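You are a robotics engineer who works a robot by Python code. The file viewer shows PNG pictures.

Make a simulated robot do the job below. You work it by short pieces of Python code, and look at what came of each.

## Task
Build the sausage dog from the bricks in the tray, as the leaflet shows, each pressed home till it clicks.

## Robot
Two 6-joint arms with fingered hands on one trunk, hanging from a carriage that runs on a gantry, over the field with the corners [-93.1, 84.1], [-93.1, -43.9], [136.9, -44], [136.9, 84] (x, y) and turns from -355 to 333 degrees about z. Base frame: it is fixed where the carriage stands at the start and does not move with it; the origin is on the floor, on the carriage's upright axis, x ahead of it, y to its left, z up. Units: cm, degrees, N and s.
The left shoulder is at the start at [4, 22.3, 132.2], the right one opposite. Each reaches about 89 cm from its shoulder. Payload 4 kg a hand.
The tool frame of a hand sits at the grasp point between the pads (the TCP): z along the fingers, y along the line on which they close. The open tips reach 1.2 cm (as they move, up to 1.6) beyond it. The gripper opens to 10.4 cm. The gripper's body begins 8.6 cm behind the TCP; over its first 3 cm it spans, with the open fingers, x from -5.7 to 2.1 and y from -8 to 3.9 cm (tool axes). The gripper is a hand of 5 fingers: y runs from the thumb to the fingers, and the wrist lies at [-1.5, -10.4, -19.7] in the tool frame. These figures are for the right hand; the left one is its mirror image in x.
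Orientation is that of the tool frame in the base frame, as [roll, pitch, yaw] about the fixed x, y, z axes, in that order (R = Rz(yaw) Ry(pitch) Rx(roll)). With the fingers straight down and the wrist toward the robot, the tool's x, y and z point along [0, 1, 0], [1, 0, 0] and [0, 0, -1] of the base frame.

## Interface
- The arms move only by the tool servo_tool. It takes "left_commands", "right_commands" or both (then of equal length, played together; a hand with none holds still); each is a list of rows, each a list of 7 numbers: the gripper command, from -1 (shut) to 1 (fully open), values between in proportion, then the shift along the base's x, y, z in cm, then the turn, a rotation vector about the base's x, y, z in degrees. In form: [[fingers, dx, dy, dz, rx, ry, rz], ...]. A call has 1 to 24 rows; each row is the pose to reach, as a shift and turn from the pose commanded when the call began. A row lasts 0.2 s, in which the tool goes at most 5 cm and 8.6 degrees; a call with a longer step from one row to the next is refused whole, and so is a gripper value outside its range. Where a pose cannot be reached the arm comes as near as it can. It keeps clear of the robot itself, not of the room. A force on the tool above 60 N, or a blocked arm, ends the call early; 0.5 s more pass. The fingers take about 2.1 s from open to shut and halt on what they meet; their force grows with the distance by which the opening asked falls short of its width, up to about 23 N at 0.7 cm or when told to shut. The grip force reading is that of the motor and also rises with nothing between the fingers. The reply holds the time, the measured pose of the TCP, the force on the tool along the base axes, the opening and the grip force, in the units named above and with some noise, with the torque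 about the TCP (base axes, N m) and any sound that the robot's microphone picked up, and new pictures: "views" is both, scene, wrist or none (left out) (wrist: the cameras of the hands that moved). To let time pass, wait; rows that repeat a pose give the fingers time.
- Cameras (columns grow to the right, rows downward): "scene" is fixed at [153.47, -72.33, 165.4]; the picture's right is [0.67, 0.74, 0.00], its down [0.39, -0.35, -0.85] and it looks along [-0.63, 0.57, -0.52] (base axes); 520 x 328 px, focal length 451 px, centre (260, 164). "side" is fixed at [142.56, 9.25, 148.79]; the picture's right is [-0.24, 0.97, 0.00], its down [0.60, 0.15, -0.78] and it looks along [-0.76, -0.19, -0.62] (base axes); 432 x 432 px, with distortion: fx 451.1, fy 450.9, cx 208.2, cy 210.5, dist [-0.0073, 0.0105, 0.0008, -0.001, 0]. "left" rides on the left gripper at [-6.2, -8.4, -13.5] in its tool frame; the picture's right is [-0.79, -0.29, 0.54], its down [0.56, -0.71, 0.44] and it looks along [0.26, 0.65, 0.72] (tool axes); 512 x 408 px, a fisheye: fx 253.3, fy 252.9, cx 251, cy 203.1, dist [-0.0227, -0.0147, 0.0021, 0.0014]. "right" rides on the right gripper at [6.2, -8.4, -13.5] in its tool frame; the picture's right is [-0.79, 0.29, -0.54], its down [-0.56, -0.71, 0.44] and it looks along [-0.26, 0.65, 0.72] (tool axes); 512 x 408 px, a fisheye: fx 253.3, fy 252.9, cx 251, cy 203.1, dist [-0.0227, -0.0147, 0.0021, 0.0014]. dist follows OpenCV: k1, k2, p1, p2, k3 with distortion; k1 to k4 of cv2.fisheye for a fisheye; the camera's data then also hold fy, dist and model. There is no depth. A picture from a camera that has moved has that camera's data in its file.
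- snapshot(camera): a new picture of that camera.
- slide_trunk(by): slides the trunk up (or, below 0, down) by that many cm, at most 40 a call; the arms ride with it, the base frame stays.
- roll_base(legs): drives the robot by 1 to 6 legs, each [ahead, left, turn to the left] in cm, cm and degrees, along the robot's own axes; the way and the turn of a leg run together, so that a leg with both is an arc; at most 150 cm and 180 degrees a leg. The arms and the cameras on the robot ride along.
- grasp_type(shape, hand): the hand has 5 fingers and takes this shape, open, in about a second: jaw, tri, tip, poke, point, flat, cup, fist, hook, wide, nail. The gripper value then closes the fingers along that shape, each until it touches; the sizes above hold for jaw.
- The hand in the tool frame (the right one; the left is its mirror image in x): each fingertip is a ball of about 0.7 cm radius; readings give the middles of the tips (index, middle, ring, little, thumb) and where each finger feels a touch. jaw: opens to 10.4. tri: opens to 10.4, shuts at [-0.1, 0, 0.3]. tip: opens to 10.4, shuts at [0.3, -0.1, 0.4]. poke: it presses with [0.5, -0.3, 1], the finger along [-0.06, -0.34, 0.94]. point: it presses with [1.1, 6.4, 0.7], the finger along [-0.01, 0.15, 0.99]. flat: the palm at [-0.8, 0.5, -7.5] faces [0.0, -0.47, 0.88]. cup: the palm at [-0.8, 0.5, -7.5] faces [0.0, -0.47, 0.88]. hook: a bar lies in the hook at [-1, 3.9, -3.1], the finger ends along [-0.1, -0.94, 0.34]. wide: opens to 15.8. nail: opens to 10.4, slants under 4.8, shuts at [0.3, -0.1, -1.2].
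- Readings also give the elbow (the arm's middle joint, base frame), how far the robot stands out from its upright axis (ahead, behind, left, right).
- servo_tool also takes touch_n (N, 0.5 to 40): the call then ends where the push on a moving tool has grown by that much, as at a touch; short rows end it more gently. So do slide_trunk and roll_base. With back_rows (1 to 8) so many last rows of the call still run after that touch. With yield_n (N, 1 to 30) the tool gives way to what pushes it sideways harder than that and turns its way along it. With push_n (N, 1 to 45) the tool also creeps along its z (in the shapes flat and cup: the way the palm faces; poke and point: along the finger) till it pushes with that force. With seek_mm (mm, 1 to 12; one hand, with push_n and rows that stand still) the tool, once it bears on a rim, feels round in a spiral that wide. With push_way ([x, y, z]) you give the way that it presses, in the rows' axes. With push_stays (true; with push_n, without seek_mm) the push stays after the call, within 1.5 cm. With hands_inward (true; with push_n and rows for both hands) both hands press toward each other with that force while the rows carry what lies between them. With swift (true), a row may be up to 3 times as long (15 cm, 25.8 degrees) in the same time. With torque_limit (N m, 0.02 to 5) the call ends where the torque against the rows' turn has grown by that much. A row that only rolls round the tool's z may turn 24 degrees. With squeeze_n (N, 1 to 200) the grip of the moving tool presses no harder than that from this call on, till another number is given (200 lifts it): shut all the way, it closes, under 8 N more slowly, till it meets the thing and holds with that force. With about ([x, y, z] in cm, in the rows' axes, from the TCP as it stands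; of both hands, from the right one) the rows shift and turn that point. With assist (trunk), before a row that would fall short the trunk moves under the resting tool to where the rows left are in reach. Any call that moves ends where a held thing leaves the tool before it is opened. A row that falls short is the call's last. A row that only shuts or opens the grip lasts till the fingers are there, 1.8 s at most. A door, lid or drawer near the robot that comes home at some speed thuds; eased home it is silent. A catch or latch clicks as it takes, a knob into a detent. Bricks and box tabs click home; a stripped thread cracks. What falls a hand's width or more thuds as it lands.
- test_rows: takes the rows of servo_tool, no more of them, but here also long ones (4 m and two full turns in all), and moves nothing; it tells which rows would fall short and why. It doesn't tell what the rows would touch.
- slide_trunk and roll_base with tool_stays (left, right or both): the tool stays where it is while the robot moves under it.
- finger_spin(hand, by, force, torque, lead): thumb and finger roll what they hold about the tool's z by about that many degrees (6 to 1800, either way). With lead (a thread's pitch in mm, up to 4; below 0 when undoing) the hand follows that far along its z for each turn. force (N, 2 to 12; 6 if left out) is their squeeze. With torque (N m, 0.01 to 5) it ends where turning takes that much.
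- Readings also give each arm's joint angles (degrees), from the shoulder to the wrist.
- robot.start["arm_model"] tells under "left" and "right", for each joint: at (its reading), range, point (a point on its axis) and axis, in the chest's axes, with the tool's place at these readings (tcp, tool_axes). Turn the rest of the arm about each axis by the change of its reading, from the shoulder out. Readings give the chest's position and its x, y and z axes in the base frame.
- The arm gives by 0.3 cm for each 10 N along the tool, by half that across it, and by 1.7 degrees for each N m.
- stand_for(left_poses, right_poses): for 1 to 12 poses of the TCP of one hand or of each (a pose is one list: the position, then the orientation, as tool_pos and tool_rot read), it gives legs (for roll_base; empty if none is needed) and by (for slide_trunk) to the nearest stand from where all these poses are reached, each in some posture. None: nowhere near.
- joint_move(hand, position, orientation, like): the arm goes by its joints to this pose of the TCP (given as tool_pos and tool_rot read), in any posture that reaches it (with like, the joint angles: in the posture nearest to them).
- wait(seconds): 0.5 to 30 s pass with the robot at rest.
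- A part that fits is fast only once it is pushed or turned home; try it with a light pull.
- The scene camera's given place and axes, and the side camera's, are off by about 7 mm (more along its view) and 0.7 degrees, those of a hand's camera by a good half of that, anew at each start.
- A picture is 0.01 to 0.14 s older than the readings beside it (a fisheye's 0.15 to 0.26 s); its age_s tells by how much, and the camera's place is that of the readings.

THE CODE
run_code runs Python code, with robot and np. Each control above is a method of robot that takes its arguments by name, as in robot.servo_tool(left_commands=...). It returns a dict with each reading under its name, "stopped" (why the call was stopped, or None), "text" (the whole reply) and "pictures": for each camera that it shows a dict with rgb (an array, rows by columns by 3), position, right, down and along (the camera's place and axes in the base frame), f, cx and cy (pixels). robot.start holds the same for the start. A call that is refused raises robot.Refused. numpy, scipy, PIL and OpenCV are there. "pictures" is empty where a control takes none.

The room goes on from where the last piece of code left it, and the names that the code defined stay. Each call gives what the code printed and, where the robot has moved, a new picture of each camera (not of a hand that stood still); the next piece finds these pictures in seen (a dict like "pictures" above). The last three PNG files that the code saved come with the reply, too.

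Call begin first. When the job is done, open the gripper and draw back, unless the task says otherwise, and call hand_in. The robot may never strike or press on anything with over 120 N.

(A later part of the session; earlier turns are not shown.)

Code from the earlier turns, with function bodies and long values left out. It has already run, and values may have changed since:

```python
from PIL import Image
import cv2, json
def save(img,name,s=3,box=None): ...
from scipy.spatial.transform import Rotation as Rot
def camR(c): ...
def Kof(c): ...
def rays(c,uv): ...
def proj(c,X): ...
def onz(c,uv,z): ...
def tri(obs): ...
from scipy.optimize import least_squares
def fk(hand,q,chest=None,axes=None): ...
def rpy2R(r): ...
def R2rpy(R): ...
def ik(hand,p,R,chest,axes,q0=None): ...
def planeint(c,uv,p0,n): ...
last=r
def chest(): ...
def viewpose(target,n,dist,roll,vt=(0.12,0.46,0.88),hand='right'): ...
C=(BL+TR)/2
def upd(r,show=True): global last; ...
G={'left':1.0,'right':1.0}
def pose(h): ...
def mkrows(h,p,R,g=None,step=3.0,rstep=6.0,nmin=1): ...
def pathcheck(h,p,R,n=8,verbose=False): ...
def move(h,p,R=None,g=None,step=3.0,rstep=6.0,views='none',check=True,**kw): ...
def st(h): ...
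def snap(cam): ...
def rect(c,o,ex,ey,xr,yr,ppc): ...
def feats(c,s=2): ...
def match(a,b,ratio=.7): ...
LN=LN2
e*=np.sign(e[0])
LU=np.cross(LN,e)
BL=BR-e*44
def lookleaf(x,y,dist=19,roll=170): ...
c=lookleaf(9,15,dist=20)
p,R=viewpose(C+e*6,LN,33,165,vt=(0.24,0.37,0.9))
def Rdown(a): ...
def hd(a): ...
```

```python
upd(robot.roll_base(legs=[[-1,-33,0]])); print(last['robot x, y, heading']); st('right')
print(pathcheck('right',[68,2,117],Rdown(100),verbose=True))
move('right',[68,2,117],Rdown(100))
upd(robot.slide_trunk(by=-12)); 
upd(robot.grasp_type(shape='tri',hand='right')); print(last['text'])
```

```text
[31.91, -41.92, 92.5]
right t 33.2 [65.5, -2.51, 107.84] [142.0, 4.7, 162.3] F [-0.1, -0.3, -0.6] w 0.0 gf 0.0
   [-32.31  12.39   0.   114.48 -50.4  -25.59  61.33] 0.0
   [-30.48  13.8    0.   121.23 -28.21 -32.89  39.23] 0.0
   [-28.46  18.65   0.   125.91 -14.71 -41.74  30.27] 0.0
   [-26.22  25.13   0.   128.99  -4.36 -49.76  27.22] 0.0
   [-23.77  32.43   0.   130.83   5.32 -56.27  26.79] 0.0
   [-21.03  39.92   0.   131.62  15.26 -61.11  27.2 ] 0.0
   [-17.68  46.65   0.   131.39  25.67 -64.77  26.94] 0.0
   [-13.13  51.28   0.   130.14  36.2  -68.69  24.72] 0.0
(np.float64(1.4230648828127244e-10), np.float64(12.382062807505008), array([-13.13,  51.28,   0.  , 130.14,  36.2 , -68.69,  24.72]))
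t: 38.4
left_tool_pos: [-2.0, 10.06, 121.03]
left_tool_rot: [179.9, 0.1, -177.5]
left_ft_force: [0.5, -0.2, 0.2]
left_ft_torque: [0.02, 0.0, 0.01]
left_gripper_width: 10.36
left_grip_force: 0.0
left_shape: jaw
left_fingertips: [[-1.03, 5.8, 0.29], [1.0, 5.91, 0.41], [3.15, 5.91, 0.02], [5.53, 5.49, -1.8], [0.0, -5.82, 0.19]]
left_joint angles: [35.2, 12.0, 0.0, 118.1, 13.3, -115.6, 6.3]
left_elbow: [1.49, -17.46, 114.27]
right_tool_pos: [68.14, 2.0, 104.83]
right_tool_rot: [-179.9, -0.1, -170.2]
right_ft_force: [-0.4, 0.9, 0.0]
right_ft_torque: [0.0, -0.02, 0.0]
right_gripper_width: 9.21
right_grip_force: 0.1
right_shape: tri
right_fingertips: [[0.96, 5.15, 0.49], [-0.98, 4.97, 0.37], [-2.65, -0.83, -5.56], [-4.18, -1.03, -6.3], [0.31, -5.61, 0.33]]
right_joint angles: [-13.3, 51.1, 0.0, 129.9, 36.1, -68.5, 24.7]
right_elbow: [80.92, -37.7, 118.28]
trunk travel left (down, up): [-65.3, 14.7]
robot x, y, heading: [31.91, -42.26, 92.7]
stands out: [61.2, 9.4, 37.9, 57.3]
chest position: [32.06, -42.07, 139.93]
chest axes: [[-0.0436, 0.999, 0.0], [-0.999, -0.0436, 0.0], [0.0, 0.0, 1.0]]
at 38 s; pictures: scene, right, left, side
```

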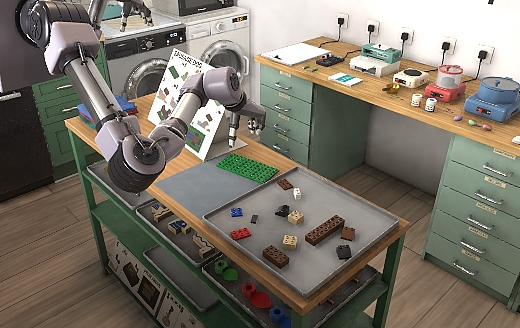

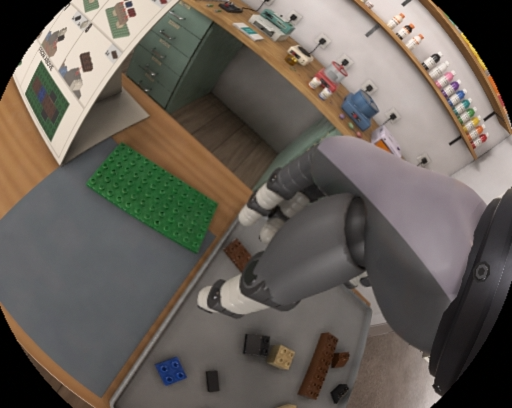

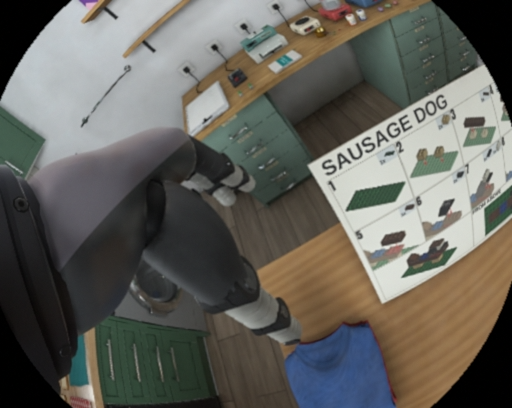

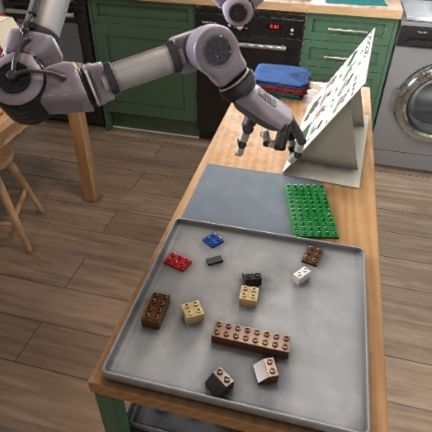

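```python
def grip(h,g,n=1,views='none',**kw):
    G[h]=g
    return upd(robot.servo_tool(**{h+'_commands':[[float(g),0,0,0,0,0,0]]*n},views=views,**kw))
ims=[]
for sh in ['jaw','tri','tip','nail']:
    upd(robot.grasp_type(shape=sh,hand='right'))
    print(sh)
    for g in [0.3,0,-0.2,-0.4,-0.7,-1]:
        grip('right',g,2)
        print(g,last['right_gripper_width'],last['right_grip_force'],last['right_fingertips'])
        if g==-0.4:
            robot.wait(seconds=.5)
            a=np.array(Image.fromarray(snap('right')['rgb']).crop((160,130,340,310)).resize((450,450),Image.BICUBIC))
            b=np.array(Image.fromarray(snap('side')['rgb']).crop((220,90,310,180)).resize((450,450),Image.BICUBIC))
            ims.append(np.vstack([a,b]))
Image.fromarray(np.hstack(ims)).save('a.png')
upd(robot.grasp_type(shape='poke',hand='right')); print(last['right_fingertips'])
upd(robot.grasp_type(shape='tri',hand='right')); G['right']=1
```

```text
jaw
0.3 6.91 0.0 [[0.94, 3.93, 0.35], [-1.0, 4.15, 0.42], [-3.0, 4.0, -0.03], [-5.07, 3.91, -1.06], [0.04, -4.04, 0.29]]
0 5.27 0.0 [[0.76, 3.28, 0.42], [-0.99, 3.33, 0.42], [-2.81, 3.24, 0.04], [-5.02, 3.42, -1.11], [-0.06, -3.4, 0.26]]
-0.2 4.19 0.0 [[0.83, 2.71, 0.4], [-1.06, 2.81, 0.39], [-2.81, 2.91, -0.01], [-4.82, 2.91, -1.19], [0.04, -2.81, 0.28]]
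-0.4 2.98 0.2 [[0.79, 2.15, 0.45], [-0.99, 2.35, 0.39], [-2.81, 2.3, 0.02], [-4.8, 2.33, -1.22], [-0.05, -2.28, 0.29]]
-0.7 1.41 0.1 [[0.66, 1.45, 0.4], [-0.99, 1.44, 0.38], [-2.69, 1.49, 0.03], [-4.69, 1.57, -1.21], [0.03, -1.54, 0.37]]
-1 0.0 22.4 [[0.6, 0.46, 0.45], [-1.01, 0.5, 0.27], [-2.59, 0.38, 0.12], [-4.38, 0.51, -1.17], [-0.16, -0.1, 0.16]]
tri
0.3 6.81 0.0 [[0.97, 4.08, 0.33], [-1.06, 4.14, 0.47], [-2.58, -0.75, -5.54], [-4.17, -0.99, -6.12], [-0.01, -4.24, 0.39]]
0 5.11 0.0 [[0.86, 3.29, 0.3], [-0.97, 3.36, 0.41], [-2.58, -0.75, -5.54], [-4.2, -1.02, -6.23], [-0.02, -3.32, 0.25]]
-0.2 4.09 0.1 [[0.78, 2.86, 0.39], [-1.05, 2.79, 0.44], [-2.58, -0.75, -5.54], [-4.2, -1.02, -6.23], [-0.02, -2.88, 0.34]]
-0.4 2.99 0.1 [[0.77, 2.36, 0.42], [-0.98, 2.27, 0.42], [-2.58, -0.75, -5.54], [-4.17, -0.85, -6.14], [-0.07, -2.29, 0.27]]
-0.7 1.48 0.0 [[0.69, 1.25, 0.33], [-0.97, 1.32, 0.3], [-2.61, -0.74, -5.61], [-4.24, -0.87, -6.32], [0.14, -1.25, 0.24]]
-1 0.0 23.0 [[0.65, 0.37, 0.39], [-0.97, 0.11, 0.21], [-2.6, -0.74, -5.79], [-4.25, -1.06, -6.39], [-0.13, -0.28, 0.18]]
tip
0.3 6.86 0.0 [[0.91, 4.01, 0.47], [-0.98, -0.39, -4.76], [-2.65, -0.64, -5.56], [-4.22, -1.04, -5.99], [0.01, -4.09, 0.3]]
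0 5.2 0.1 [[0.79, 3.16, 0.32], [-0.98, -0.39, -4.76], [-2.56, -0.67, -5.48], [-4.08, -1.03, -6.13], [0.03, -3.46, 0.33]]
-0.2 4.09 0.1 [[0.85, 2.68, 0.46], [-0.98, -0.39, -4.76], [-2.56, -0.67, -5.48], [-4.08, -1.03, -6.13], [0.07, -2.85, 0.38]]
-0.4 3.1 0.1 [[0.73, 2.06, 0.38], [-0.98, -0.39, -4.76], [-2.6, -0.67, -5.63], [-4.08, -1.03, -6.13], [0.02, -2.27, 0.33]]
-0.7 1.44 0.1 [[0.65, 1.41, 0.39], [-0.98, -0.39, -4.76], [-2.62, -0.67, -5.52], [-4.26, -0.94, -6.08], [0.07, -1.48, 0.33]]
-1 0.0 22.5 [[0.6, 0.27, 0.41], [-1.0, -0.51, -5.03], [-2.58, -0.76, -5.79], [-4.23, -0.94, -6.42], [-0.25, -0.72, 0.42]]
nail
0.3 6.78 0.0 [[0.95, 3.97, 0.21], [-1.03, -0.45, -4.67], [-2.55, -0.65, -5.53], [-4.16, -1.01, -6.08], [0.03, -4.04, -0.04]]
0 4.08 0.1 [[0.88, 2.35, -1.01], [-0.94, -0.42, -5.05], [-2.62, -0.69, -5.72], [-4.19, -0.97, -6.42], [0.09, -2.53, -0.94]]
-0.2 4.11 0.1 [[0.7, 2.68, -1.07], [-0.93, -0.37, -4.72], [-2.61, -0.67, -5.52], [-4.2, -0.99, -6.27], [0.1, -2.88, -1.28]]
-0.4 3.12 0.0 [[0.76, 2.19, -1.19], [-0.93, -0.37, -4.72], [-2.61, -0.67, -5.52], [-4.2, -0.99, -6.27], [-0.01, -2.4, -1.3]]
-0.7 1.65 0.1 [[0.7, 1.35, -1.17], [-1.01, -0.3, -4.74], [-2.61, -0.67, -5.52], [-4.23, -1.04, -6.22], [0.14, -1.65, -1.28]]
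-1 0.0 22.9 [[0.6, 0.21, -1.38], [-1.03, -0.33, -5.01], [-2.6, -0.68, -5.76], [-4.21, -0.94, -6.43], [0.03, -0.56, -1.43]]
[[0.47, -0.75, 0.07], [-0.99, -0.33, -4.11], [-2.64, -0.71, -5.38], [-4.24, -1.04, -5.46], [1.6, 0.15, -3.42]]
at 80 s; pictures: scene, right, side, a.png
```

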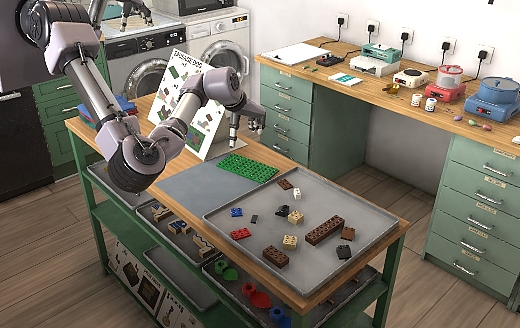

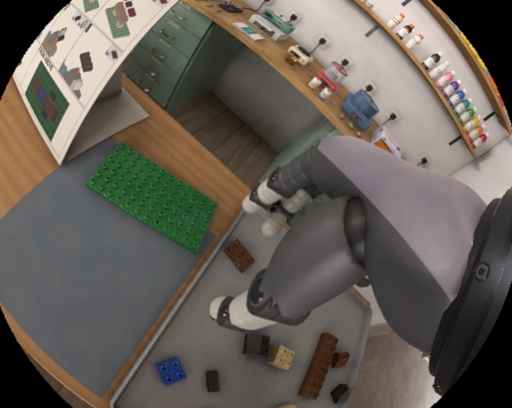

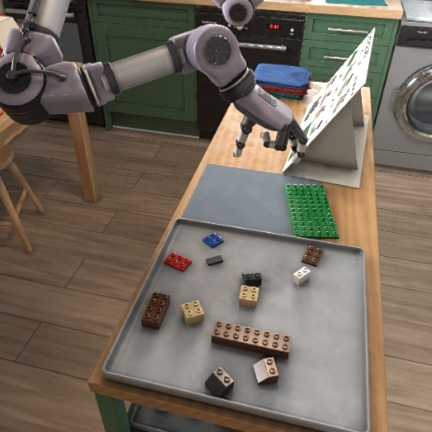

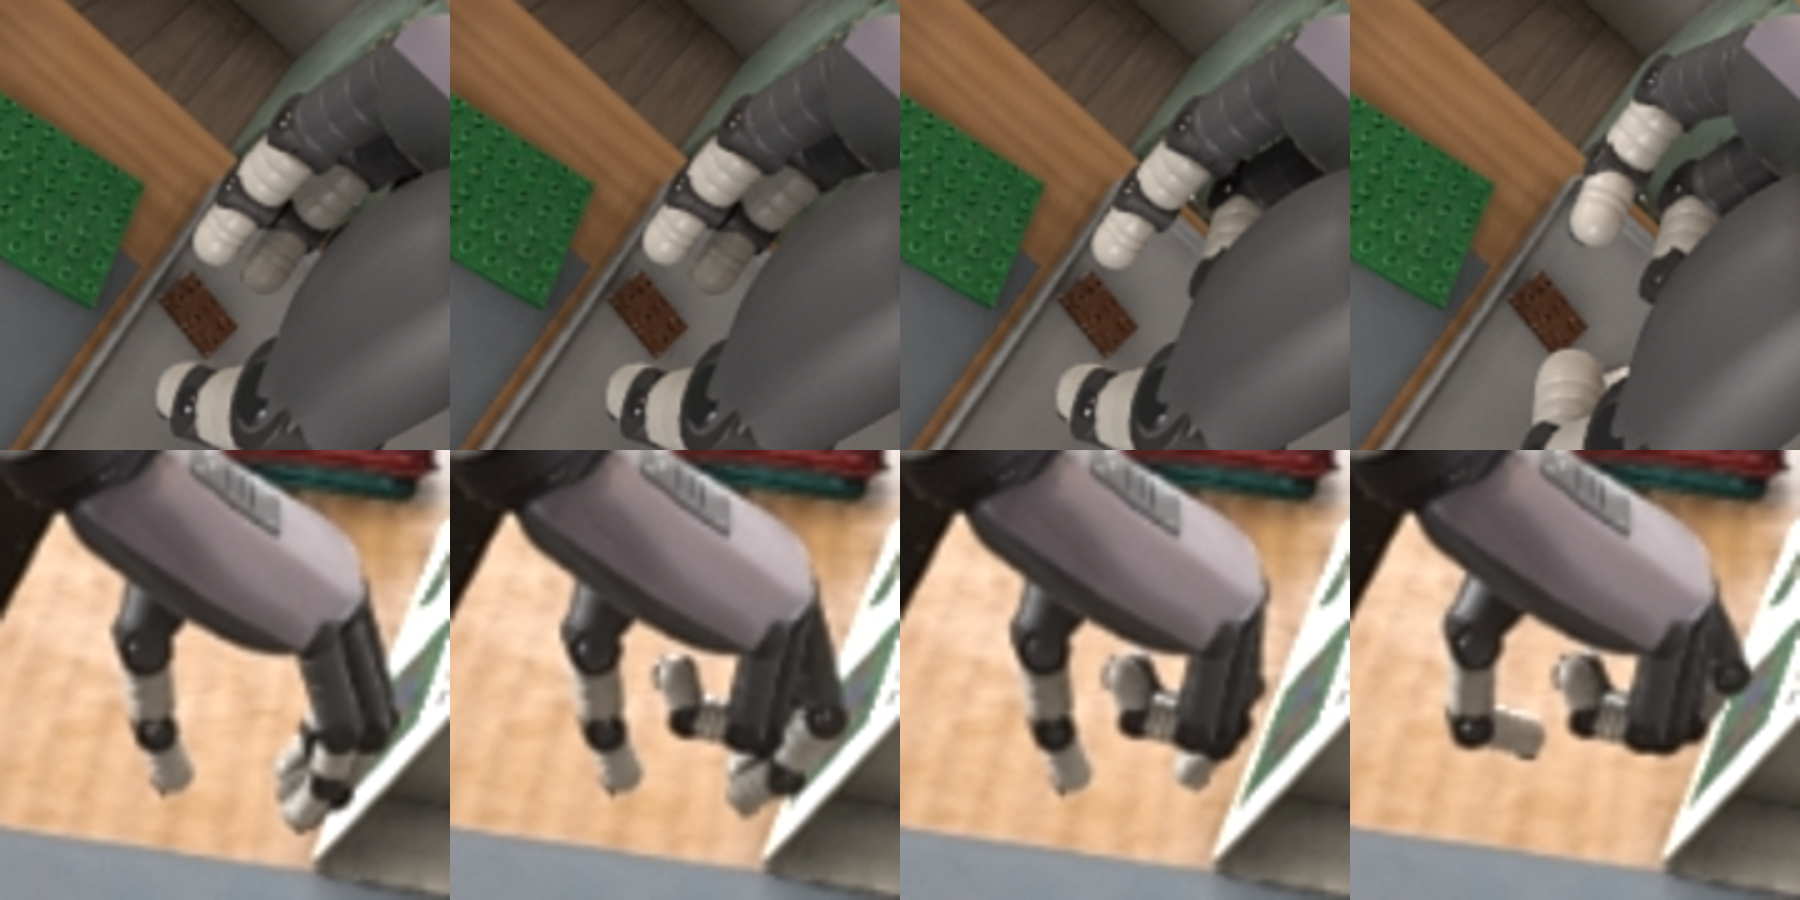

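```python
r=robot.snapshot(camera='right'); print(r.keys(), r['text'][:300])
for i in range(5):
    r=robot.snapshot(camera='right'); c=r['pictures']['right']; print(np.round(c['position'],3).tolist(),np.round(c['along'],4).tolist(),r.get('right_tool_pos'),r.get('t'))
for i in range(6):
    r=upd(robot.wait(seconds=0.5)); print(r['right_tool_pos'],r['right_tool_rot'],r['right_ft_force'],r['t'])
```

```text
dict_keys(['stopped', 'text', 'taken', 'pictures']) taken
[63.55, -7.37, 118.51] [0.1443, 0.6805, -0.7184] None None
[63.55, -7.37, 118.51] [0.1443, 0.6805, -0.7184] None None
[63.55, -7.37, 118.51] [0.1443, 0.6805, -0.7184] None None
[63.55, -7.37, 118.51] [0.1443, 0.6805, -0.7184] None None
[63.55, -7.37, 118.51] [0.1443, 0.6805, -0.7184] None None
[68.15, 1.99, 104.82] [-179.9, -0.1, -170.2] [-0.9, -0.6, -0.4] 80.4
[68.15, 1.99, 104.82] [-179.9, -0.1, -170.2] [-0.5, -0.2, -0.4] 80.9
[68.15, 1.99, 104.82] [-179.9, -0.1, -170.2] [0.9, 0.3, 0.4] 81.4
[68.15, 1.99, 104.82] [-179.9, -0.1, -170.2] [0.9, -0.2, 0.0] 82.0
[68.15, 2.0, 104.82] [-179.9, -0.1, -170.2] [0.6, 1.0, -0.6] 82.5
[68.15, 1.99, 104.82] [-179.9, -0.1, -170.2] [-0.2, 0.3, -0.1] 83.0
at 83 s; pictures: scene, right, side
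```

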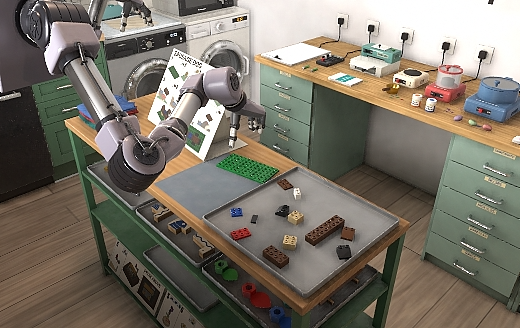

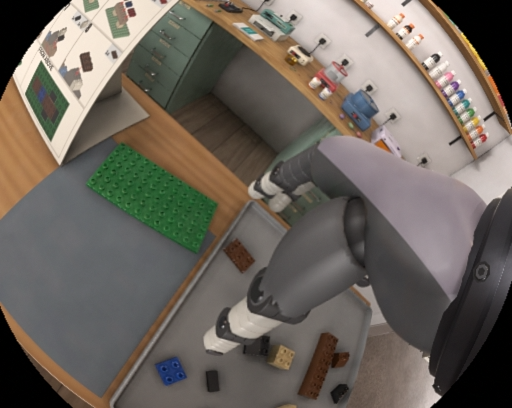

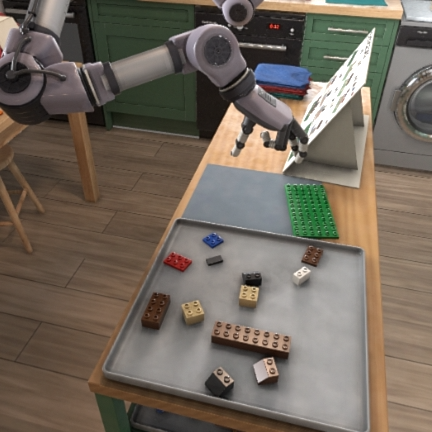

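```python
import pickle
def cap(h,n=3):
    upd(robot.wait(seconds=0.6))
    cs=[snap(h) for _ in range(n)]
    c=dict(cs[0]); c['rgb']=np.round(np.mean([k['rgb'] for k in cs],0)).astype(np.uint8)
    c['hand']=h
    for hh in ['left','right']:
        c[hh+'_pose']=pose(hh); c[hh+'_tips']=np.array(last[hh+'_fingertips'])
    return c
def tilt(R,rx=0,ry=0): return R@Rot.from_euler('xy',[rx,ry],degrees=True).as_matrix()
grip('right',-0.4)
CV=[cap('right')]
plan=[((68,10,96),Rdown(100)),((66,12,92),Rdown(102)),((72,8,97),Rdown(70)),((68,16,98),Rdown(130)),((62,21,98),Rdown(160)),((59,23,98),Rdown(185)),
((66,18,98),tilt(Rdown(130),0,-20)),((67,10,96),tilt(Rdown(110),-22,0)),((66,13,98),tilt(Rdown(110),18,0)),((67,12,97),tilt(Rdown(110),0,20)),((70,12,100),tilt(Rdown(95),0,-22))]
for p,R in plan:
    try:
        move('right',p,R); CV.append(cap('right')); st('right')
    except Exception as ex: print(ex)
def sheet(cs,name,cols=4,box=(0,0,400,408),s=1):
    ims=[np.array(Image.fromarray(c['rgb'] if isinstance(c,dict) else c).crop(box)) for c in cs]
    while len(ims)%cols: ims.append(ims[0]*0)
    save(np.vstack([np.hstack(ims[i:i+cols]) for i in range(0,len(ims),cols)]),name,s)
sheet(CV,'a.png')
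```

```text
right t 87.4 [67.95, 9.87, 96.07] [179.9, 0.0, -170.2] F [0.5, 0.2, 0.1] w 3.18 gf 0.0
right t 88.8 [66.29, 12.2, 91.88] [-180.0, -0.2, -167.8] F [-0.4, -0.2, -0.4] w 3.18 gf 0.1
right t 91.6 [71.49, 8.04, 97.01] [179.9, 0.5, 160.3] F [-1.1, 0.9, 0.2] w 3.18 gf 0.1
right t 94.7 [68.07, 15.86, 98.07] [-180.0, -0.2, -140.3] F [0.2, 0.2, -0.4] w 3.18 gf 0.2
right t 96.9 [62.05, 20.95, 98.0] [179.9, 0.1, -109.8] F [-1.1, -0.2, 0.1] w 3.18 gf 0.1
unreachable right 1.09 [  64.81   11.1     0.     18.19   40.32  -90.28 -104.82]
right t 99.5 [66.13, 18.05, 98.02] [-179.9, 19.9, -140.0] F [0.3, 0.3, 0.2] w 3.18 gf 0.1
right t 101.8 [66.79, 10.06, 96.25] [158.2, -0.4, -159.9] F [0.3, 0.1, 0.0] w 3.19 gf 0.1
right t 104.2 [66.05, 12.87, 97.59] [-162.1, 0.4, -160.1] F [0.1, 0.5, -0.2] w 3.19 gf 0.1
right t 106.2 [67.1, 11.95, 97.08] [179.7, -19.7, -159.7] F [-0.3, 0.6, -0.4] w 3.19 gf 0.1
right t 108.8 [70.01, 12.19, 100.11] [-179.8, 21.9, -175.2] F [0.6, -0.8, 0.2] w 3.19 gf 0.1
at 109 s; pictures: scene, right, side, a.png
```

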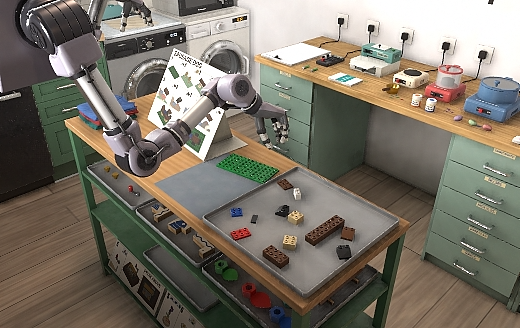

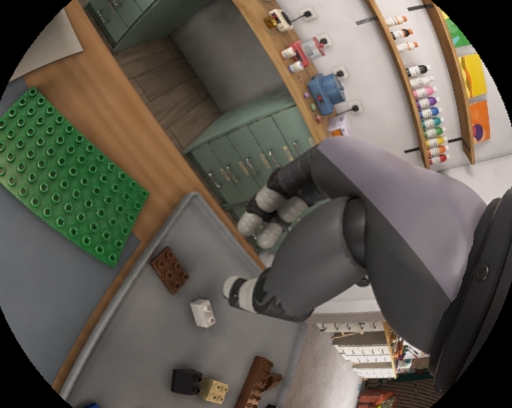

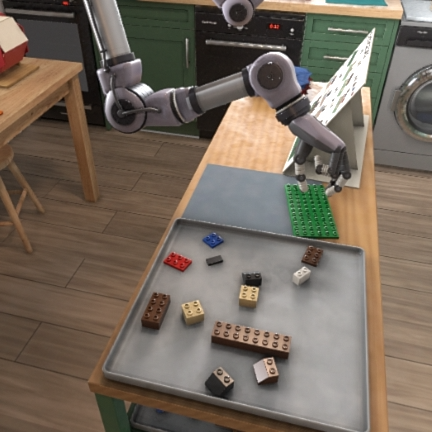

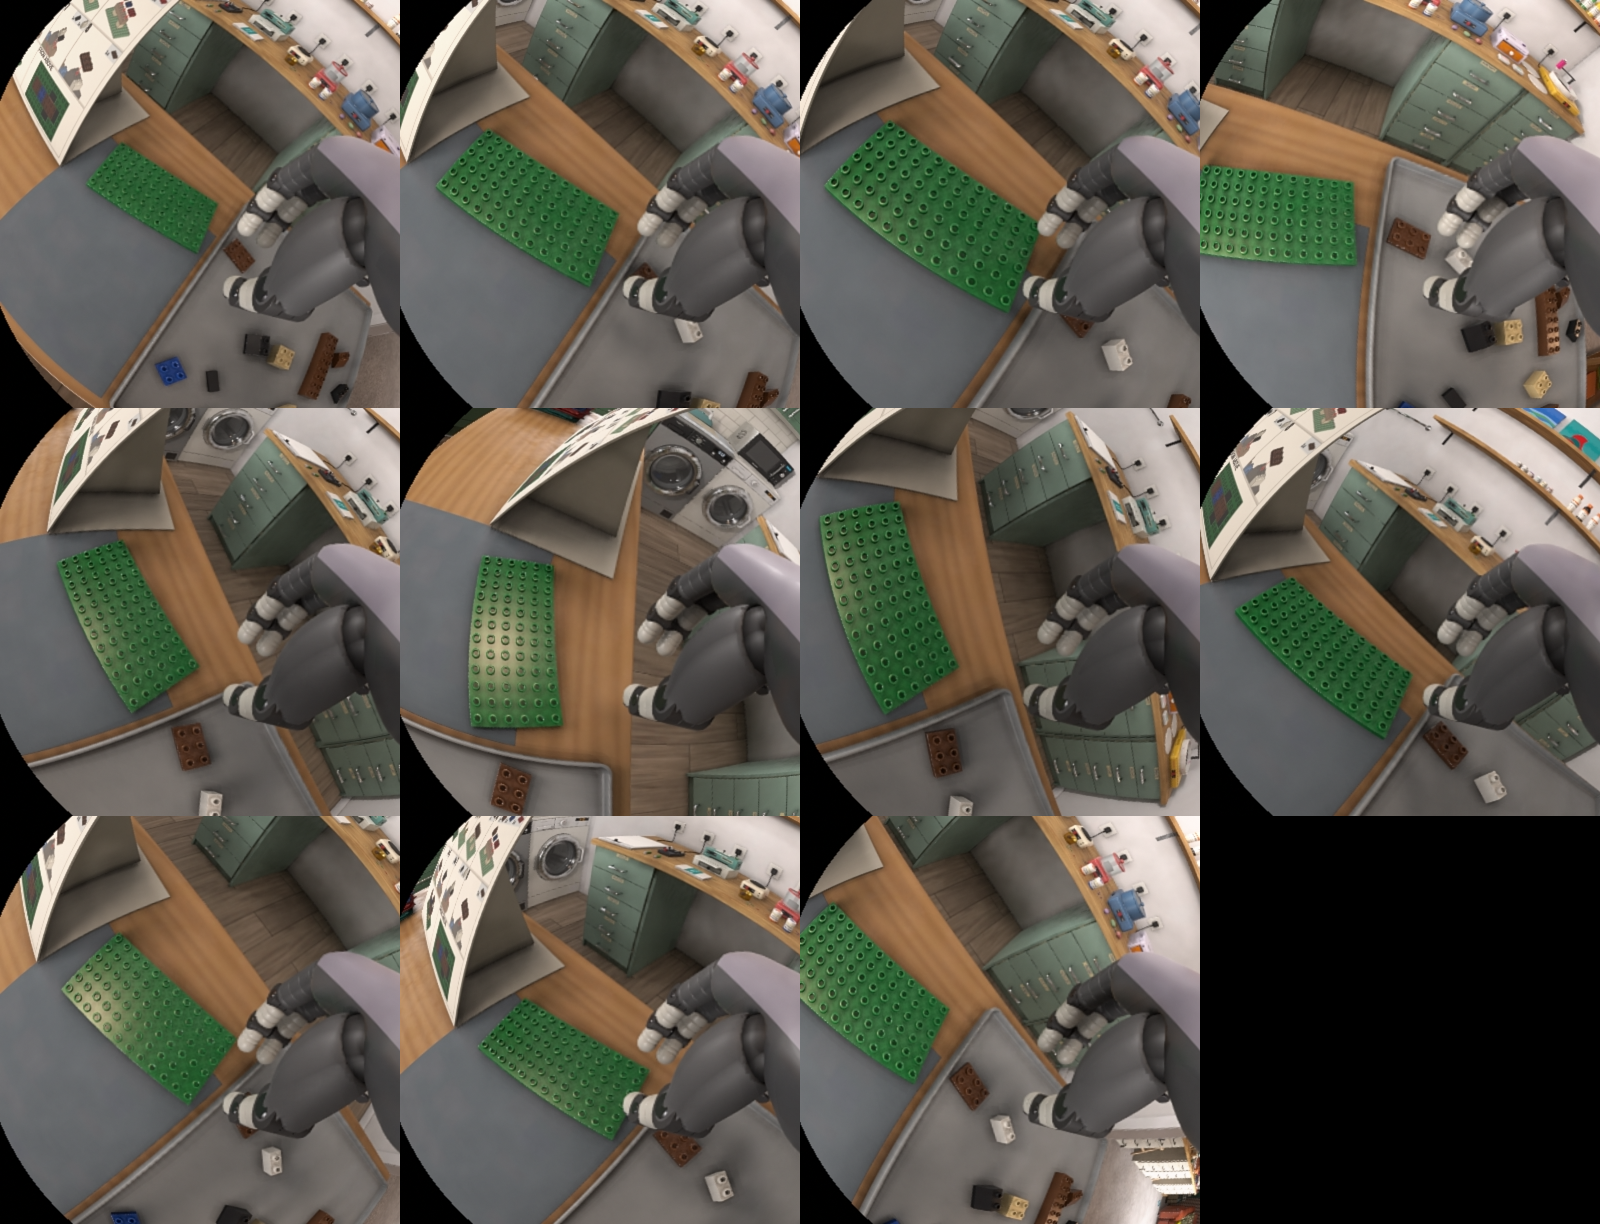

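```python
from scipy.ndimage import map_coordinates, gaussian_filter
from scipy.spatial import ConvexHull
PIT=1.6; HB=1.92; HP=0.64; SR=0.48; SH=0.34; GAP=0.02
class Part:
    def __init__(s,nx,ny,h,kind='box'):
        s.nx,s.ny,s.h,s.kind=nx,ny,h,kind; s.build()
    def build(s):
        a=s.nx*PIT/2-GAP; b=s.ny*PIT/2-GAP; h=s.h
        prof=[(-a,0),(a,0),(a,h),(-a,h)] if s.kind!='slope' else [(-a,0),(a,0),(a,LIP),(0,h),(-a,h)]  # slope falls to +x
        n=len(prof); s.V=np.array([[x,y,z] for y in(-b,b) for x,z in prof])
        fn=[]
        for i in range(n):
            d=np.subtract(prof[(i+1)%n],prof[i]); v=np.array([d[1],0,-d[0]]); fn.append(v/np.linalg.norm(v))
        s.E=[]
        for i in range(n):
            j=(i+1)%n
            s.E+= [(s.V[i],s.V[j],fn[i],np.array([0,-1.,0])),(s.V[n+i],s.V[n+j],fn[i],np.array([0,1.,0])),(s.V[i],s.V[n+i],fn[i],fn[i-1])]
        s.N=np.array(fn+[[0,-1,0],[0,1,0]]); s.D=(s.V@s.N.T).max(0)
        xs=[(i-(s.nx-1)/2)*PIT for i in range(s.nx)]
        if s.kind=='slope': xs=xs[:1]
        s.S=np.array([[x,(j-(s.ny-1)/2)*PIT,h] for x in xs for j in range(s.ny)]) if s.kind!='tile' else np.zeros((0,3))
    def hits(s,o,X,body=True):
        # is the segment X->o (local frame) blocked
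        d=o-X; out=np.zeros(len(X),bool)
        if body:
            num=(s.D-0.02)[None]-X@s.N.T; den=d@s.N.T; den=np.where(np.abs(den)<1e-9,1e-9,den); t=num/den
            t0=np.where(den<0,t,-1e9).max(1); t1=np.where(den>0,t,1e9).min(1)
            out|=(np.maximum(t0,0)<np.minimum(t1,1))
        if len(s.S):
            dz=np.where(np.abs(d[:,2])<1e-6,1e-6,d[:,2]); ta=(s.h-X[:,2])/dz; tb=(s.h+SH-0.02-X[:,2])/dz
            lo=np.maximum(np.minimum(ta,tb),0); hi=np.minimum(np.maximum(ta,tb),1)
            rel=s.S[None,:,:2]-X[:,None,:2]; dd=(d[:,:2]**2).sum(1)+1e-9
            t=np.clip((rel*d[:,None,:2]).sum(2)/dd[:,None],lo[:,None],np.maximum(hi,lo)[:,None])
            dist=np.linalg.norm(rel-t[...,None]*d[:,None,:2],axis=2)
            out|=((dist<SR+0.04).any(1)&(hi>lo))
        return out
    def samples(s,o,sp=0.15,sil=False,studs=False,trim=0.15):
        X=[];T=[];K=[]
        for A,B,n1,n2 in s.E:
            f1=(o-A)@n1>0; f2=(o-A)@n2>0
            if not(f1 or f2) or (sil and f1 and f2): continue
            L=np.linalg.norm(B-A)
            if L<2*trim+.05: continue
            t=np.linspace(trim,L-trim,max(2,int(L/sp)))/L
            X.append(A+t[:,None]*(B-A)); T.append(np.tile((B-A)/L,(len(t),1))); K+= [int(f1 and f2)]*len(t)
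        X=np.vstack(X);T=np.vstack(T);K=np.array(K)
        ok=~s.hits(o,X,body=False); X,T,K=X[ok],T[ok],K[ok]
        if studs and len(s.S):
            a=np.linspace(0,2*np.pi,16,endpoint=False); cc=np.c_[np.cos(a),np.sin(a),0*a]; tt=np.c_[-np.sin(a),np.cos(a),0*a]
            X=np.vstack([X]+[q+[0,0,SH]+SR*cc for q in s.S]); T=np.vstack([T]+[tt]*len(s.S)); K=np.r_[K,[2]*(16*len(s.S))]
        return X,T,K
LIP=0.35
PLATE=Part(12,6,HP)
def Rz(a): return Rot.from_euler('z',a,degrees=True).as_matrix()
CAL={'right':np.zeros(6),'left':np.zeros(6),'side':np.zeros(6),'scene':np.zeros(6)}
def fixcam(c,v=None):
    v=CAL[c['hand']] if v is None else v
    M=camR(c); d=dict(c); d['position']=c['position']+v[:3]@M
    U,_,Vt=np.linalg.svd(M); M=U@Vt
    M2=Rot.from_rotvec(np.radians(v[3:6])).as_matrix()@M
    d['right'],d['down'],d['along']=M2
    if len(v)>6: d['f']=c['f']*(1+v[6]/100); d['fy']=c['fy']*(1+v[6]/100)
    return d
def validmask(c,uv):
    H,W=c['rgb'].shape[:2]
    ok=(uv[:,0]>4)&(uv[:,0]<W-5)&(uv[:,1]>4)&(uv[:,1]<H-5)
    if c.get('model')=='fisheye': ok&=np.hypot(uv[:,0]-c['cx'],uv[:,1]-c['cy'])<262
    if 'mask' in c:
        ii=np.clip(np.round(uv).astype(int),0,[W-1,H-1]); ok&=~c['mask'][ii[:,1],ii[:,0]]
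    return ok
def findedge(c,uv,nr,rng,thr=3,chan=None):
    img=np.asarray(c['rgb'],float)
    if chan is not None: img=chan(img)[...,None]
    s=np.arange(-rng-1,rng+1.01,0.25); tg=np.c_[-nr[:,1],nr[:,0]]
    pr=0
    for o in(-1,0,1):
        q=uv[:,None,:]+s[None,:,None]*nr[:,None,:]+o*tg[:,None,:]
        pr=pr+np.stack([map_coordinates(img[...,k],[q[...,1],q[...,0]],order=1,mode='nearest') for k in range(img.shape[2])],-1)/3
    from scipy.ndimage import gaussian_filter1d
    g=np.linalg.norm(gaussian_filter1d(pr,2.0,axis=1,order=1),axis=2)*4
    w=g*np.exp(-0.5*(s/(rng*1.0))**2); pk=np.zeros_like(g,bool); pk[:,1:-1]=(g[:,1:-1]>=g[:,:-2])&(g[:,1:-1]>g[:,2:]); pk[:,np.abs(s)>rng]=False
    w=w*pk; i=np.clip(w.argmax(1),1,len(s)-2); r=np.arange(len(uv))
    a,b,cc=g[r,i-1],g[r,i],g[r,i+1]; off=s[i]+0.25*0.5*(a-cc)/np.minimum(a-2*b+cc,-1e-9)
    return off,np.where((w.max(1)>0)&(b>thr),b,0)
def assoc(c,part,p,R,rng,occ=(),thr=3,chan=None,**kw):
    o=(c['position']-p)@R; X,T,K=part.samples(o,**kw); W=X@R.T+p
    uv=proj(c,W); t=proj(c,W+0.01*T@R.T)-uv; t/=np.linalg.norm(t,axis=1,keepdims=True); nr=np.c_[-t[:,1],t[:,0]]
    ok=validmask(c,uv)
    for q,qp,qR in occ: ok&=~q.hits((c['position']-qp)@qR,(W-qp)@qR)
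    X,K,uv,nr=X[ok],K[ok],uv[ok],nr[ok]
    if len(X)==0: return X,uv,nr,np.zeros(0),K
    off,g=findedge(c,uv,nr,rng,thr,chan); ok=g>0
    return X[ok],(uv+off[:,None]*nr)[ok],nr[ok],g[ok],K[ok]
def overlay(c,items,box=None,s=6,pad=20,pts=None,studs=True,col=(0,255,255)):
    allu=[]
    for k,(part,p,R) in enumerate(items):
        o=(c['position']-p)@R; X,T,K=part.samples(o,sp=0.08,studs=studs,trim=0.0); W=X@R.T+p; ok=np.ones(len(W),bool)
        for m,(q,qp,qR) in enumerate(items):
            if m!=k: ok&=~q.hits((c['position']-qp)@qR,(W-qp)@qR)
        allu.append(proj(c,W[ok]))
    if box is None:
        u=allu[0]; m=(u.min(0)+u.max(0))/2; hw=(u.max(0)-u.min(0)).max()/2+pad; box=tuple(int(x) for x in(m[0]-hw,m[1]-hw,m[0]+hw,m[1]+hw))
    im=Image.fromarray(c['rgb']).crop(box)
    if s>30: s=s/im.width; im=im.resize((int(round(im.width*s)),)*2,Image.BICUBIC)
    else: im=im.resize((int(im.width*s),int(im.height*s)),Image.BICUBIC)
    im=np.array(im)
    for u in allu:
        for q in (u-box[:2]+.5)*s-.5: cv2.circle(im,(int(round(q[0])),int(round(q[1]))),1 if s>5 else 0,col,-1)
    if pts is not None:
        for q in (pts-box[:2]+.5)*s-.5: cv2.circle(im,(int(round(q[0])),int(round(q[1]))),1,(255,0,0),-1)
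    return im
# hand mask from views: pixels that do not change
st_=np.std([c['rgb'].astype(float) for c in CV],0).mean(2)
HM=np.zeros((408,512),np.uint8)
cv2.fillPoly(HM,[np.array([(232,228),(245,200),(270,165),(320,132),(512,132),(512,408),(400,408),(360,300),(300,326),(240,322),(218,300),(218,275),(250,268),(255,250),(235,242)],np.int32)],1)
for c in CV: c['mask']=HM>0
cn=onz(CV[0],[(87,185),(198,251),(218,204),(122,143)],85.7); print(cn,cn.mean(0))
green=lambda I: I[...,1]-0.5*I[...,0]-0.5*I[...,2]
x=np.r_[cn.mean(0)[:2],85.05,12.,1.0,np.zeros(6)]
for rng in[7,5,3,2,1.5]:
    A=[assoc(fixcam(c,x[5:]),PLATE,x[:3],Rz(x[3]),rng,sil=True,sp=0.3,chan=green) for c in CV]
    def res(x,sep=False):
        o=[((proj(fixcam(c,x[5:]),(a[0]*x[4])@Rz(x[3]).T+x[:3])-a[1])*a[2]).sum(1) for c,a in zip(CV,A)]
        return o if sep else np.concatenate(o)
    x=least_squares(res,x,loss='soft_l1',f_scale=0.3).x
    print(np.round(x,3).tolist(),[round(float(np.sqrt(np.mean(r**2))),2) for r in res(x,True)])
sheet([overlay(fixcam(CV[i],x[5:]),[(PLATE,x[:3],Rz(x[3]))],s=800,pad=5) for i in(2,5)],'a.png',2,(0,0,800,800))
```

```text
[[49.4   4.84 85.7 ]
 [67.76  9.49 85.7 ]
 [65.68 18.48 85.7 ]
 [47.18 14.19 85.7 ]] [57.51 11.75 85.7 ]
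[57.512, 11.83, 85.327, 13.441, 0.994, 0.115, -0.165, 0.239, 0.058, -0.119, 0.464] [0.14, 0.62, 0.16, 0.25, 0.58, 0.61, 0.19, 0.41, 1.04, 0.28, 0.22]
[57.51, 11.833, 85.324, 13.453, 0.993, 0.11, -0.172, 0.24, 0.061, -0.13, 0.468] [0.14, 0.61, 0.16, 0.25, 0.58, 0.53, 0.19, 0.37, 0.78, 0.27, 0.22]
[57.51, 11.833, 85.324, 13.453, 0.993, 0.11, -0.172, 0.24, 0.061, -0.13, 0.468] [0.14, 0.61, 0.16, 0.25, 0.58, 0.53, 0.19, 0.37, 0.78, 0.27, 0.22]
[57.51, 11.833, 85.324, 13.453, 0.993, 0.11, -0.172, 0.24, 0.061, -0.13, 0.468] [0.14, 0.61, 0.16, 0.25, 0.58, 0.53, 0.19, 0.37, 0.74, 0.27, 0.22]
[57.51, 11.833, 85.325, 13.455, 0.993, 0.109, -0.172, 0.242, 0.06, -0.129, 0.469] [0.14, 0.61, 0.16, 0.25, 0.58, 0.52, 0.19, 0.36, 0.67, 0.27, 0.22]
at 109 s; pictures: a.png
```

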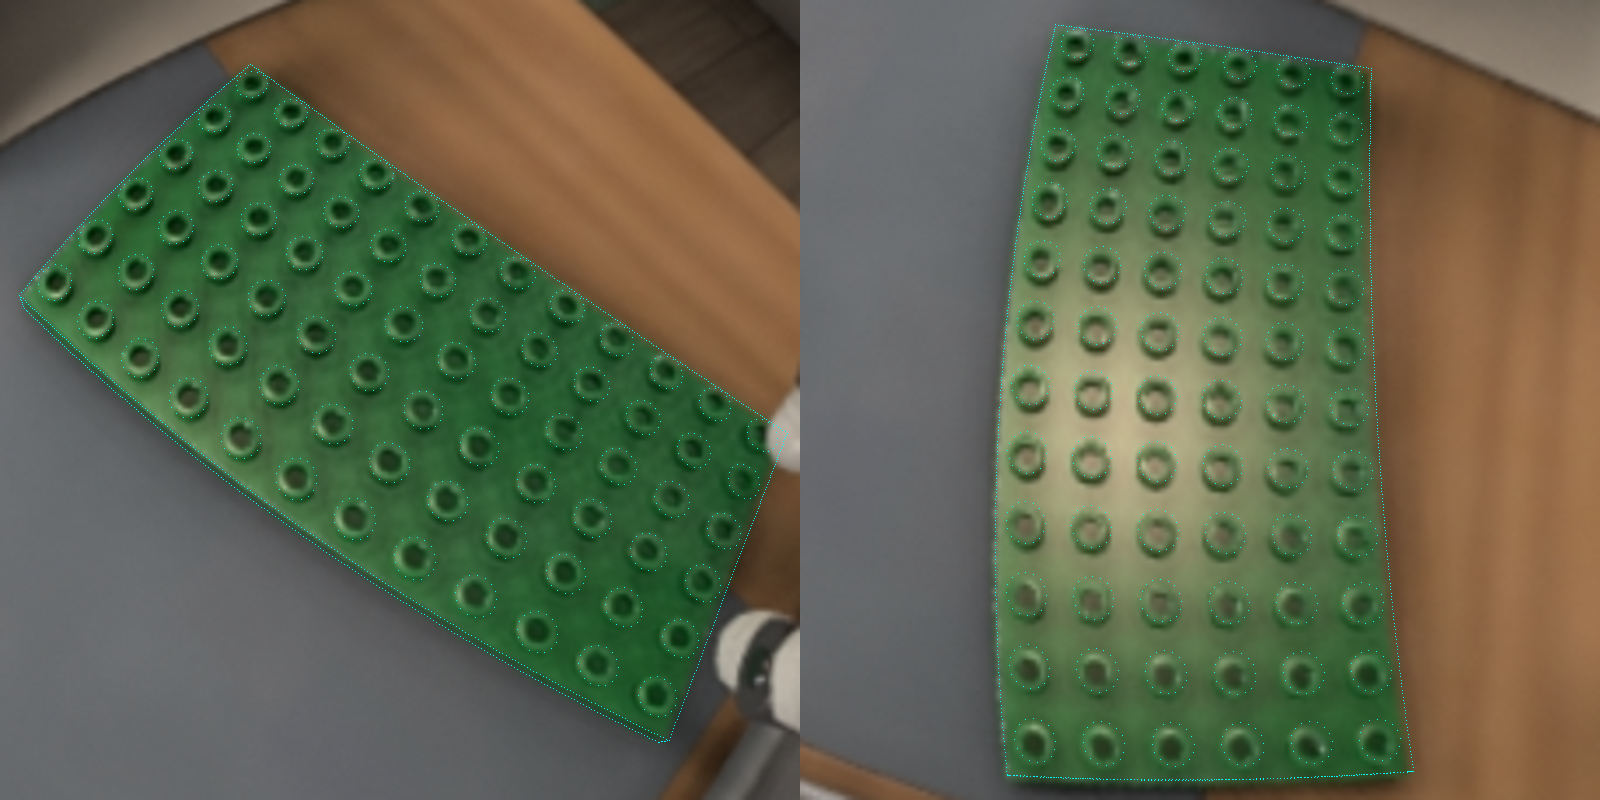

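```python
x0=x.copy()
y=np.r_[x0,0,0,0]
for rng in[2,1.5]:
    A=[assoc(fixcam(c,y[5:11]),PLATE,y[:3],Rz(y[3]),rng,sil=True,sp=0.3,chan=green) for c in CV]
    def res(y,sep=False):
        R=Rz(y[3])@Rot.from_euler('xy',y[12:14],degrees=True).as_matrix(); o=[]
        for c,a in zip(CV,A):
            X=a[0].copy(); X[:,:2]=X[:,:2]*y[4]+y[11]*np.sign(X[:,:2])*(np.abs(X[:,:2])>[9.55,4.75])
            o.append(((proj(fixcam(c,y[5:11]),X@R.T+y[:3])-a[1])*a[2]).sum(1))
        return o if sep else np.concatenate(o)
    y=least_squares(res,y,loss='cauchy',f_scale=0.3).x
    print(np.round(y,3).tolist(),[round(float(np.median(np.abs(r))),2) for r in res(y,True)])
CAL['right']=y[5:11].copy()
TV=[]
for p,R in [((84,6,101),Rdown(100)),((92,-6,100),Rdown(110)),((104,-2,100),Rdown(90)),((103,8,99),Rdown(75)),((96,16,99),Rdown(110))]:
    try:
        move('right',p,R); c=cap('right'); c['mask']=HM>0; TV.append(c); st('right')
    except Exception as ex: print(ex)
sheet(TV,'a.png',3,s=1.3)
```

```text
[57.524, 11.838, 85.315, 13.563, 0.99, 0.123, -0.154, 0.25, 0.028, -0.079, 0.446, 0.021, -0.173, 0.361] [0.08, 0.62, 0.09, 0.17, 0.48, 0.56, 0.1, 0.26, 0.22, 0.13, 0.14]
[57.524, 11.839, 85.317, 13.569, 0.99, 0.121, -0.156, 0.253, 0.028, -0.079, 0.448, 0.021, -0.179, 0.368] [0.08, 0.6, 0.09, 0.16, 0.48, 0.55, 0.11, 0.25, 0.2, 0.14, 0.14]
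right t 111.0 [84.13, 6.02, 100.96] [179.9, -0.1, -169.9] F [1.1, 0.6, -0.7] w 3.19 gf 0.1
unreachable right 3.53 [-45.41  98.43   0.    75.83 164.   -33.07 -78.91]
unreachable right 0.42 [-27.72  85.31   0.    70.18 120.44 -29.44 -37.89]
right t 113.5 [102.8, 7.96, 99.07] [180.0, -0.2, 165.2] F [0.3, 0.6, -1.0] w 3.19 gf 0.1
unreachable right 0.65 [ 55.26  43.29   0.    20.49  56.61 -65.1  -66.7 ]
at 114 s; pictures: scene, right, side, a.png
```

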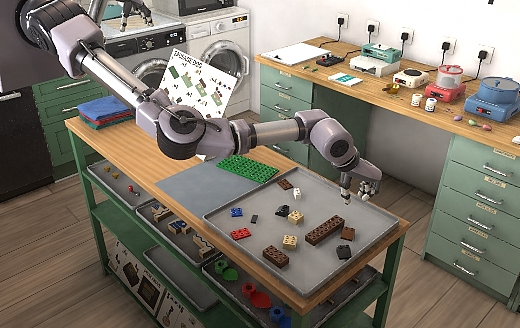

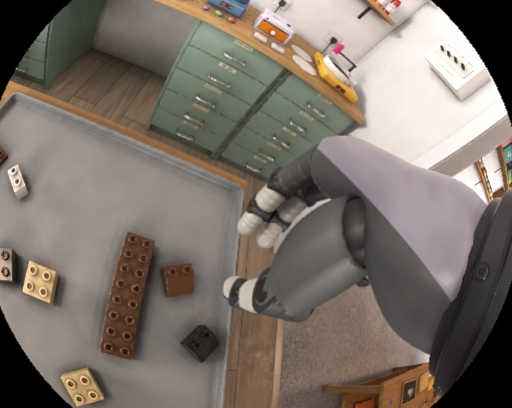

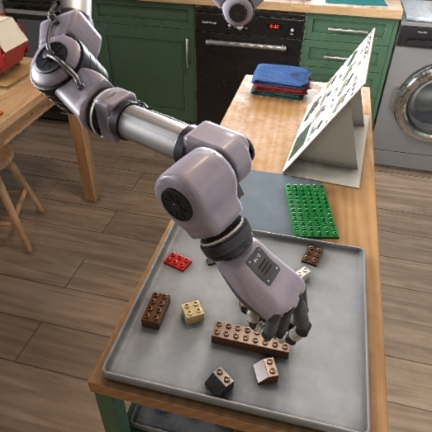

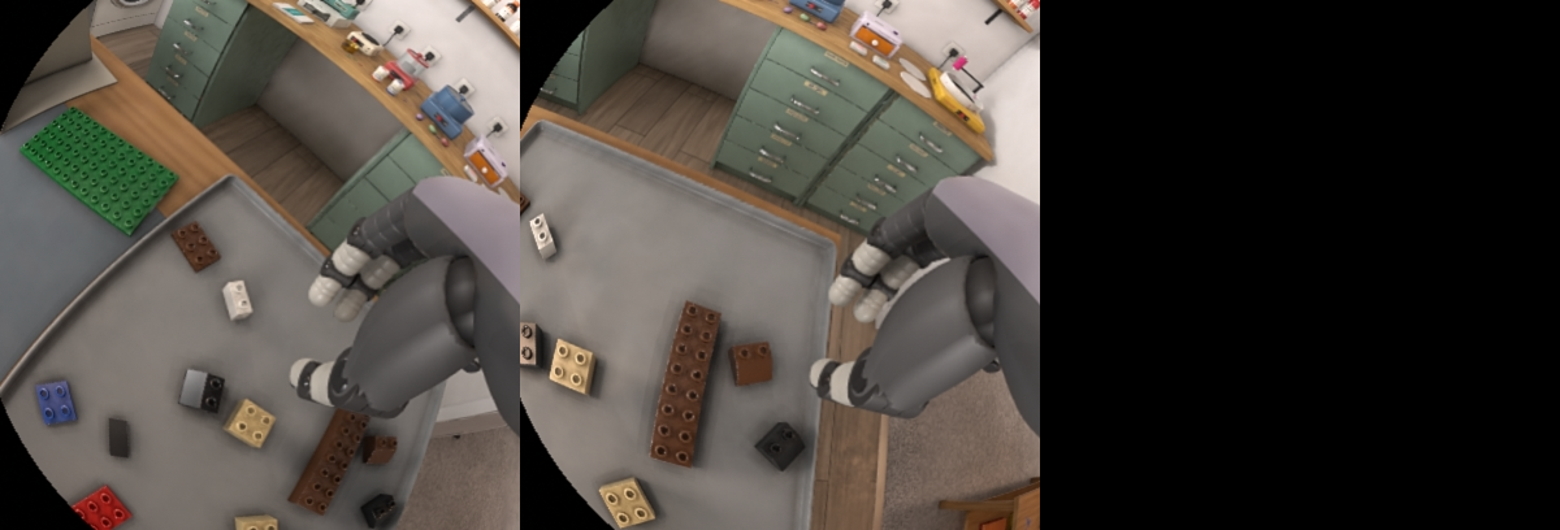

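```python
PIT=1.59; GAP=0.01; PLATE=Part(12,6,HP)
PLp=np.array([57.52,11.84,85.32]); PLa=13.5
for p,R in [((99,0,98),Rdown(60)),((92,-2,97),Rdown(50))]:
    try:
        move('right',p,R); c=cap('right'); c['mask']=HM>0; TV.append(c); st('right')
    except Exception as ex: print(ex)
EX,EY,EZ=np.eye(3)
def topmap(c,z,xr,yr,ppc,grid=5):
    im=rect(fixcam(c),np.array([0,0,z]),EX,EY,xr,yr,ppc).copy()
    for gx in range(int(np.ceil(xr[0]/grid))*grid,int(xr[1]),grid):
        u=int((gx-xr[0])*ppc); cv2.line(im,(u,0),(u,8),(255,255,0),1); cv2.putText(im,str(gx),(u+2,20),0,.45,(255,255,0),1)
    for gy in range(int(np.ceil(yr[0]/grid))*grid,int(yr[1]),grid):
        v=int((yr[1]-gy)*ppc); cv2.line(im,(0,v),(8,v),(255,255,0),1); cv2.putText(im,str(gy),(10,v+4),0,.45,(255,255,0),1)
    return im
sheet([topmap(TV[0],86.2,(68,112),(-18,26),20),topmap(TV[2],87.4,(68,112),(-18,26),20)],'a.png',2,(0,0,880,880))
```

```text
right t 116.0 [99.01, -0.08, 97.93] [-180.0, 0.3, 149.8] F [-0.1, 0.1, 0.3] w 3.19 gf 0.0
unreachable right 0.43 [-43.71  80.35   0.   102.22  17.85 -41.1   96.29]
at 116 s; pictures: scene, right, side, a.png
```

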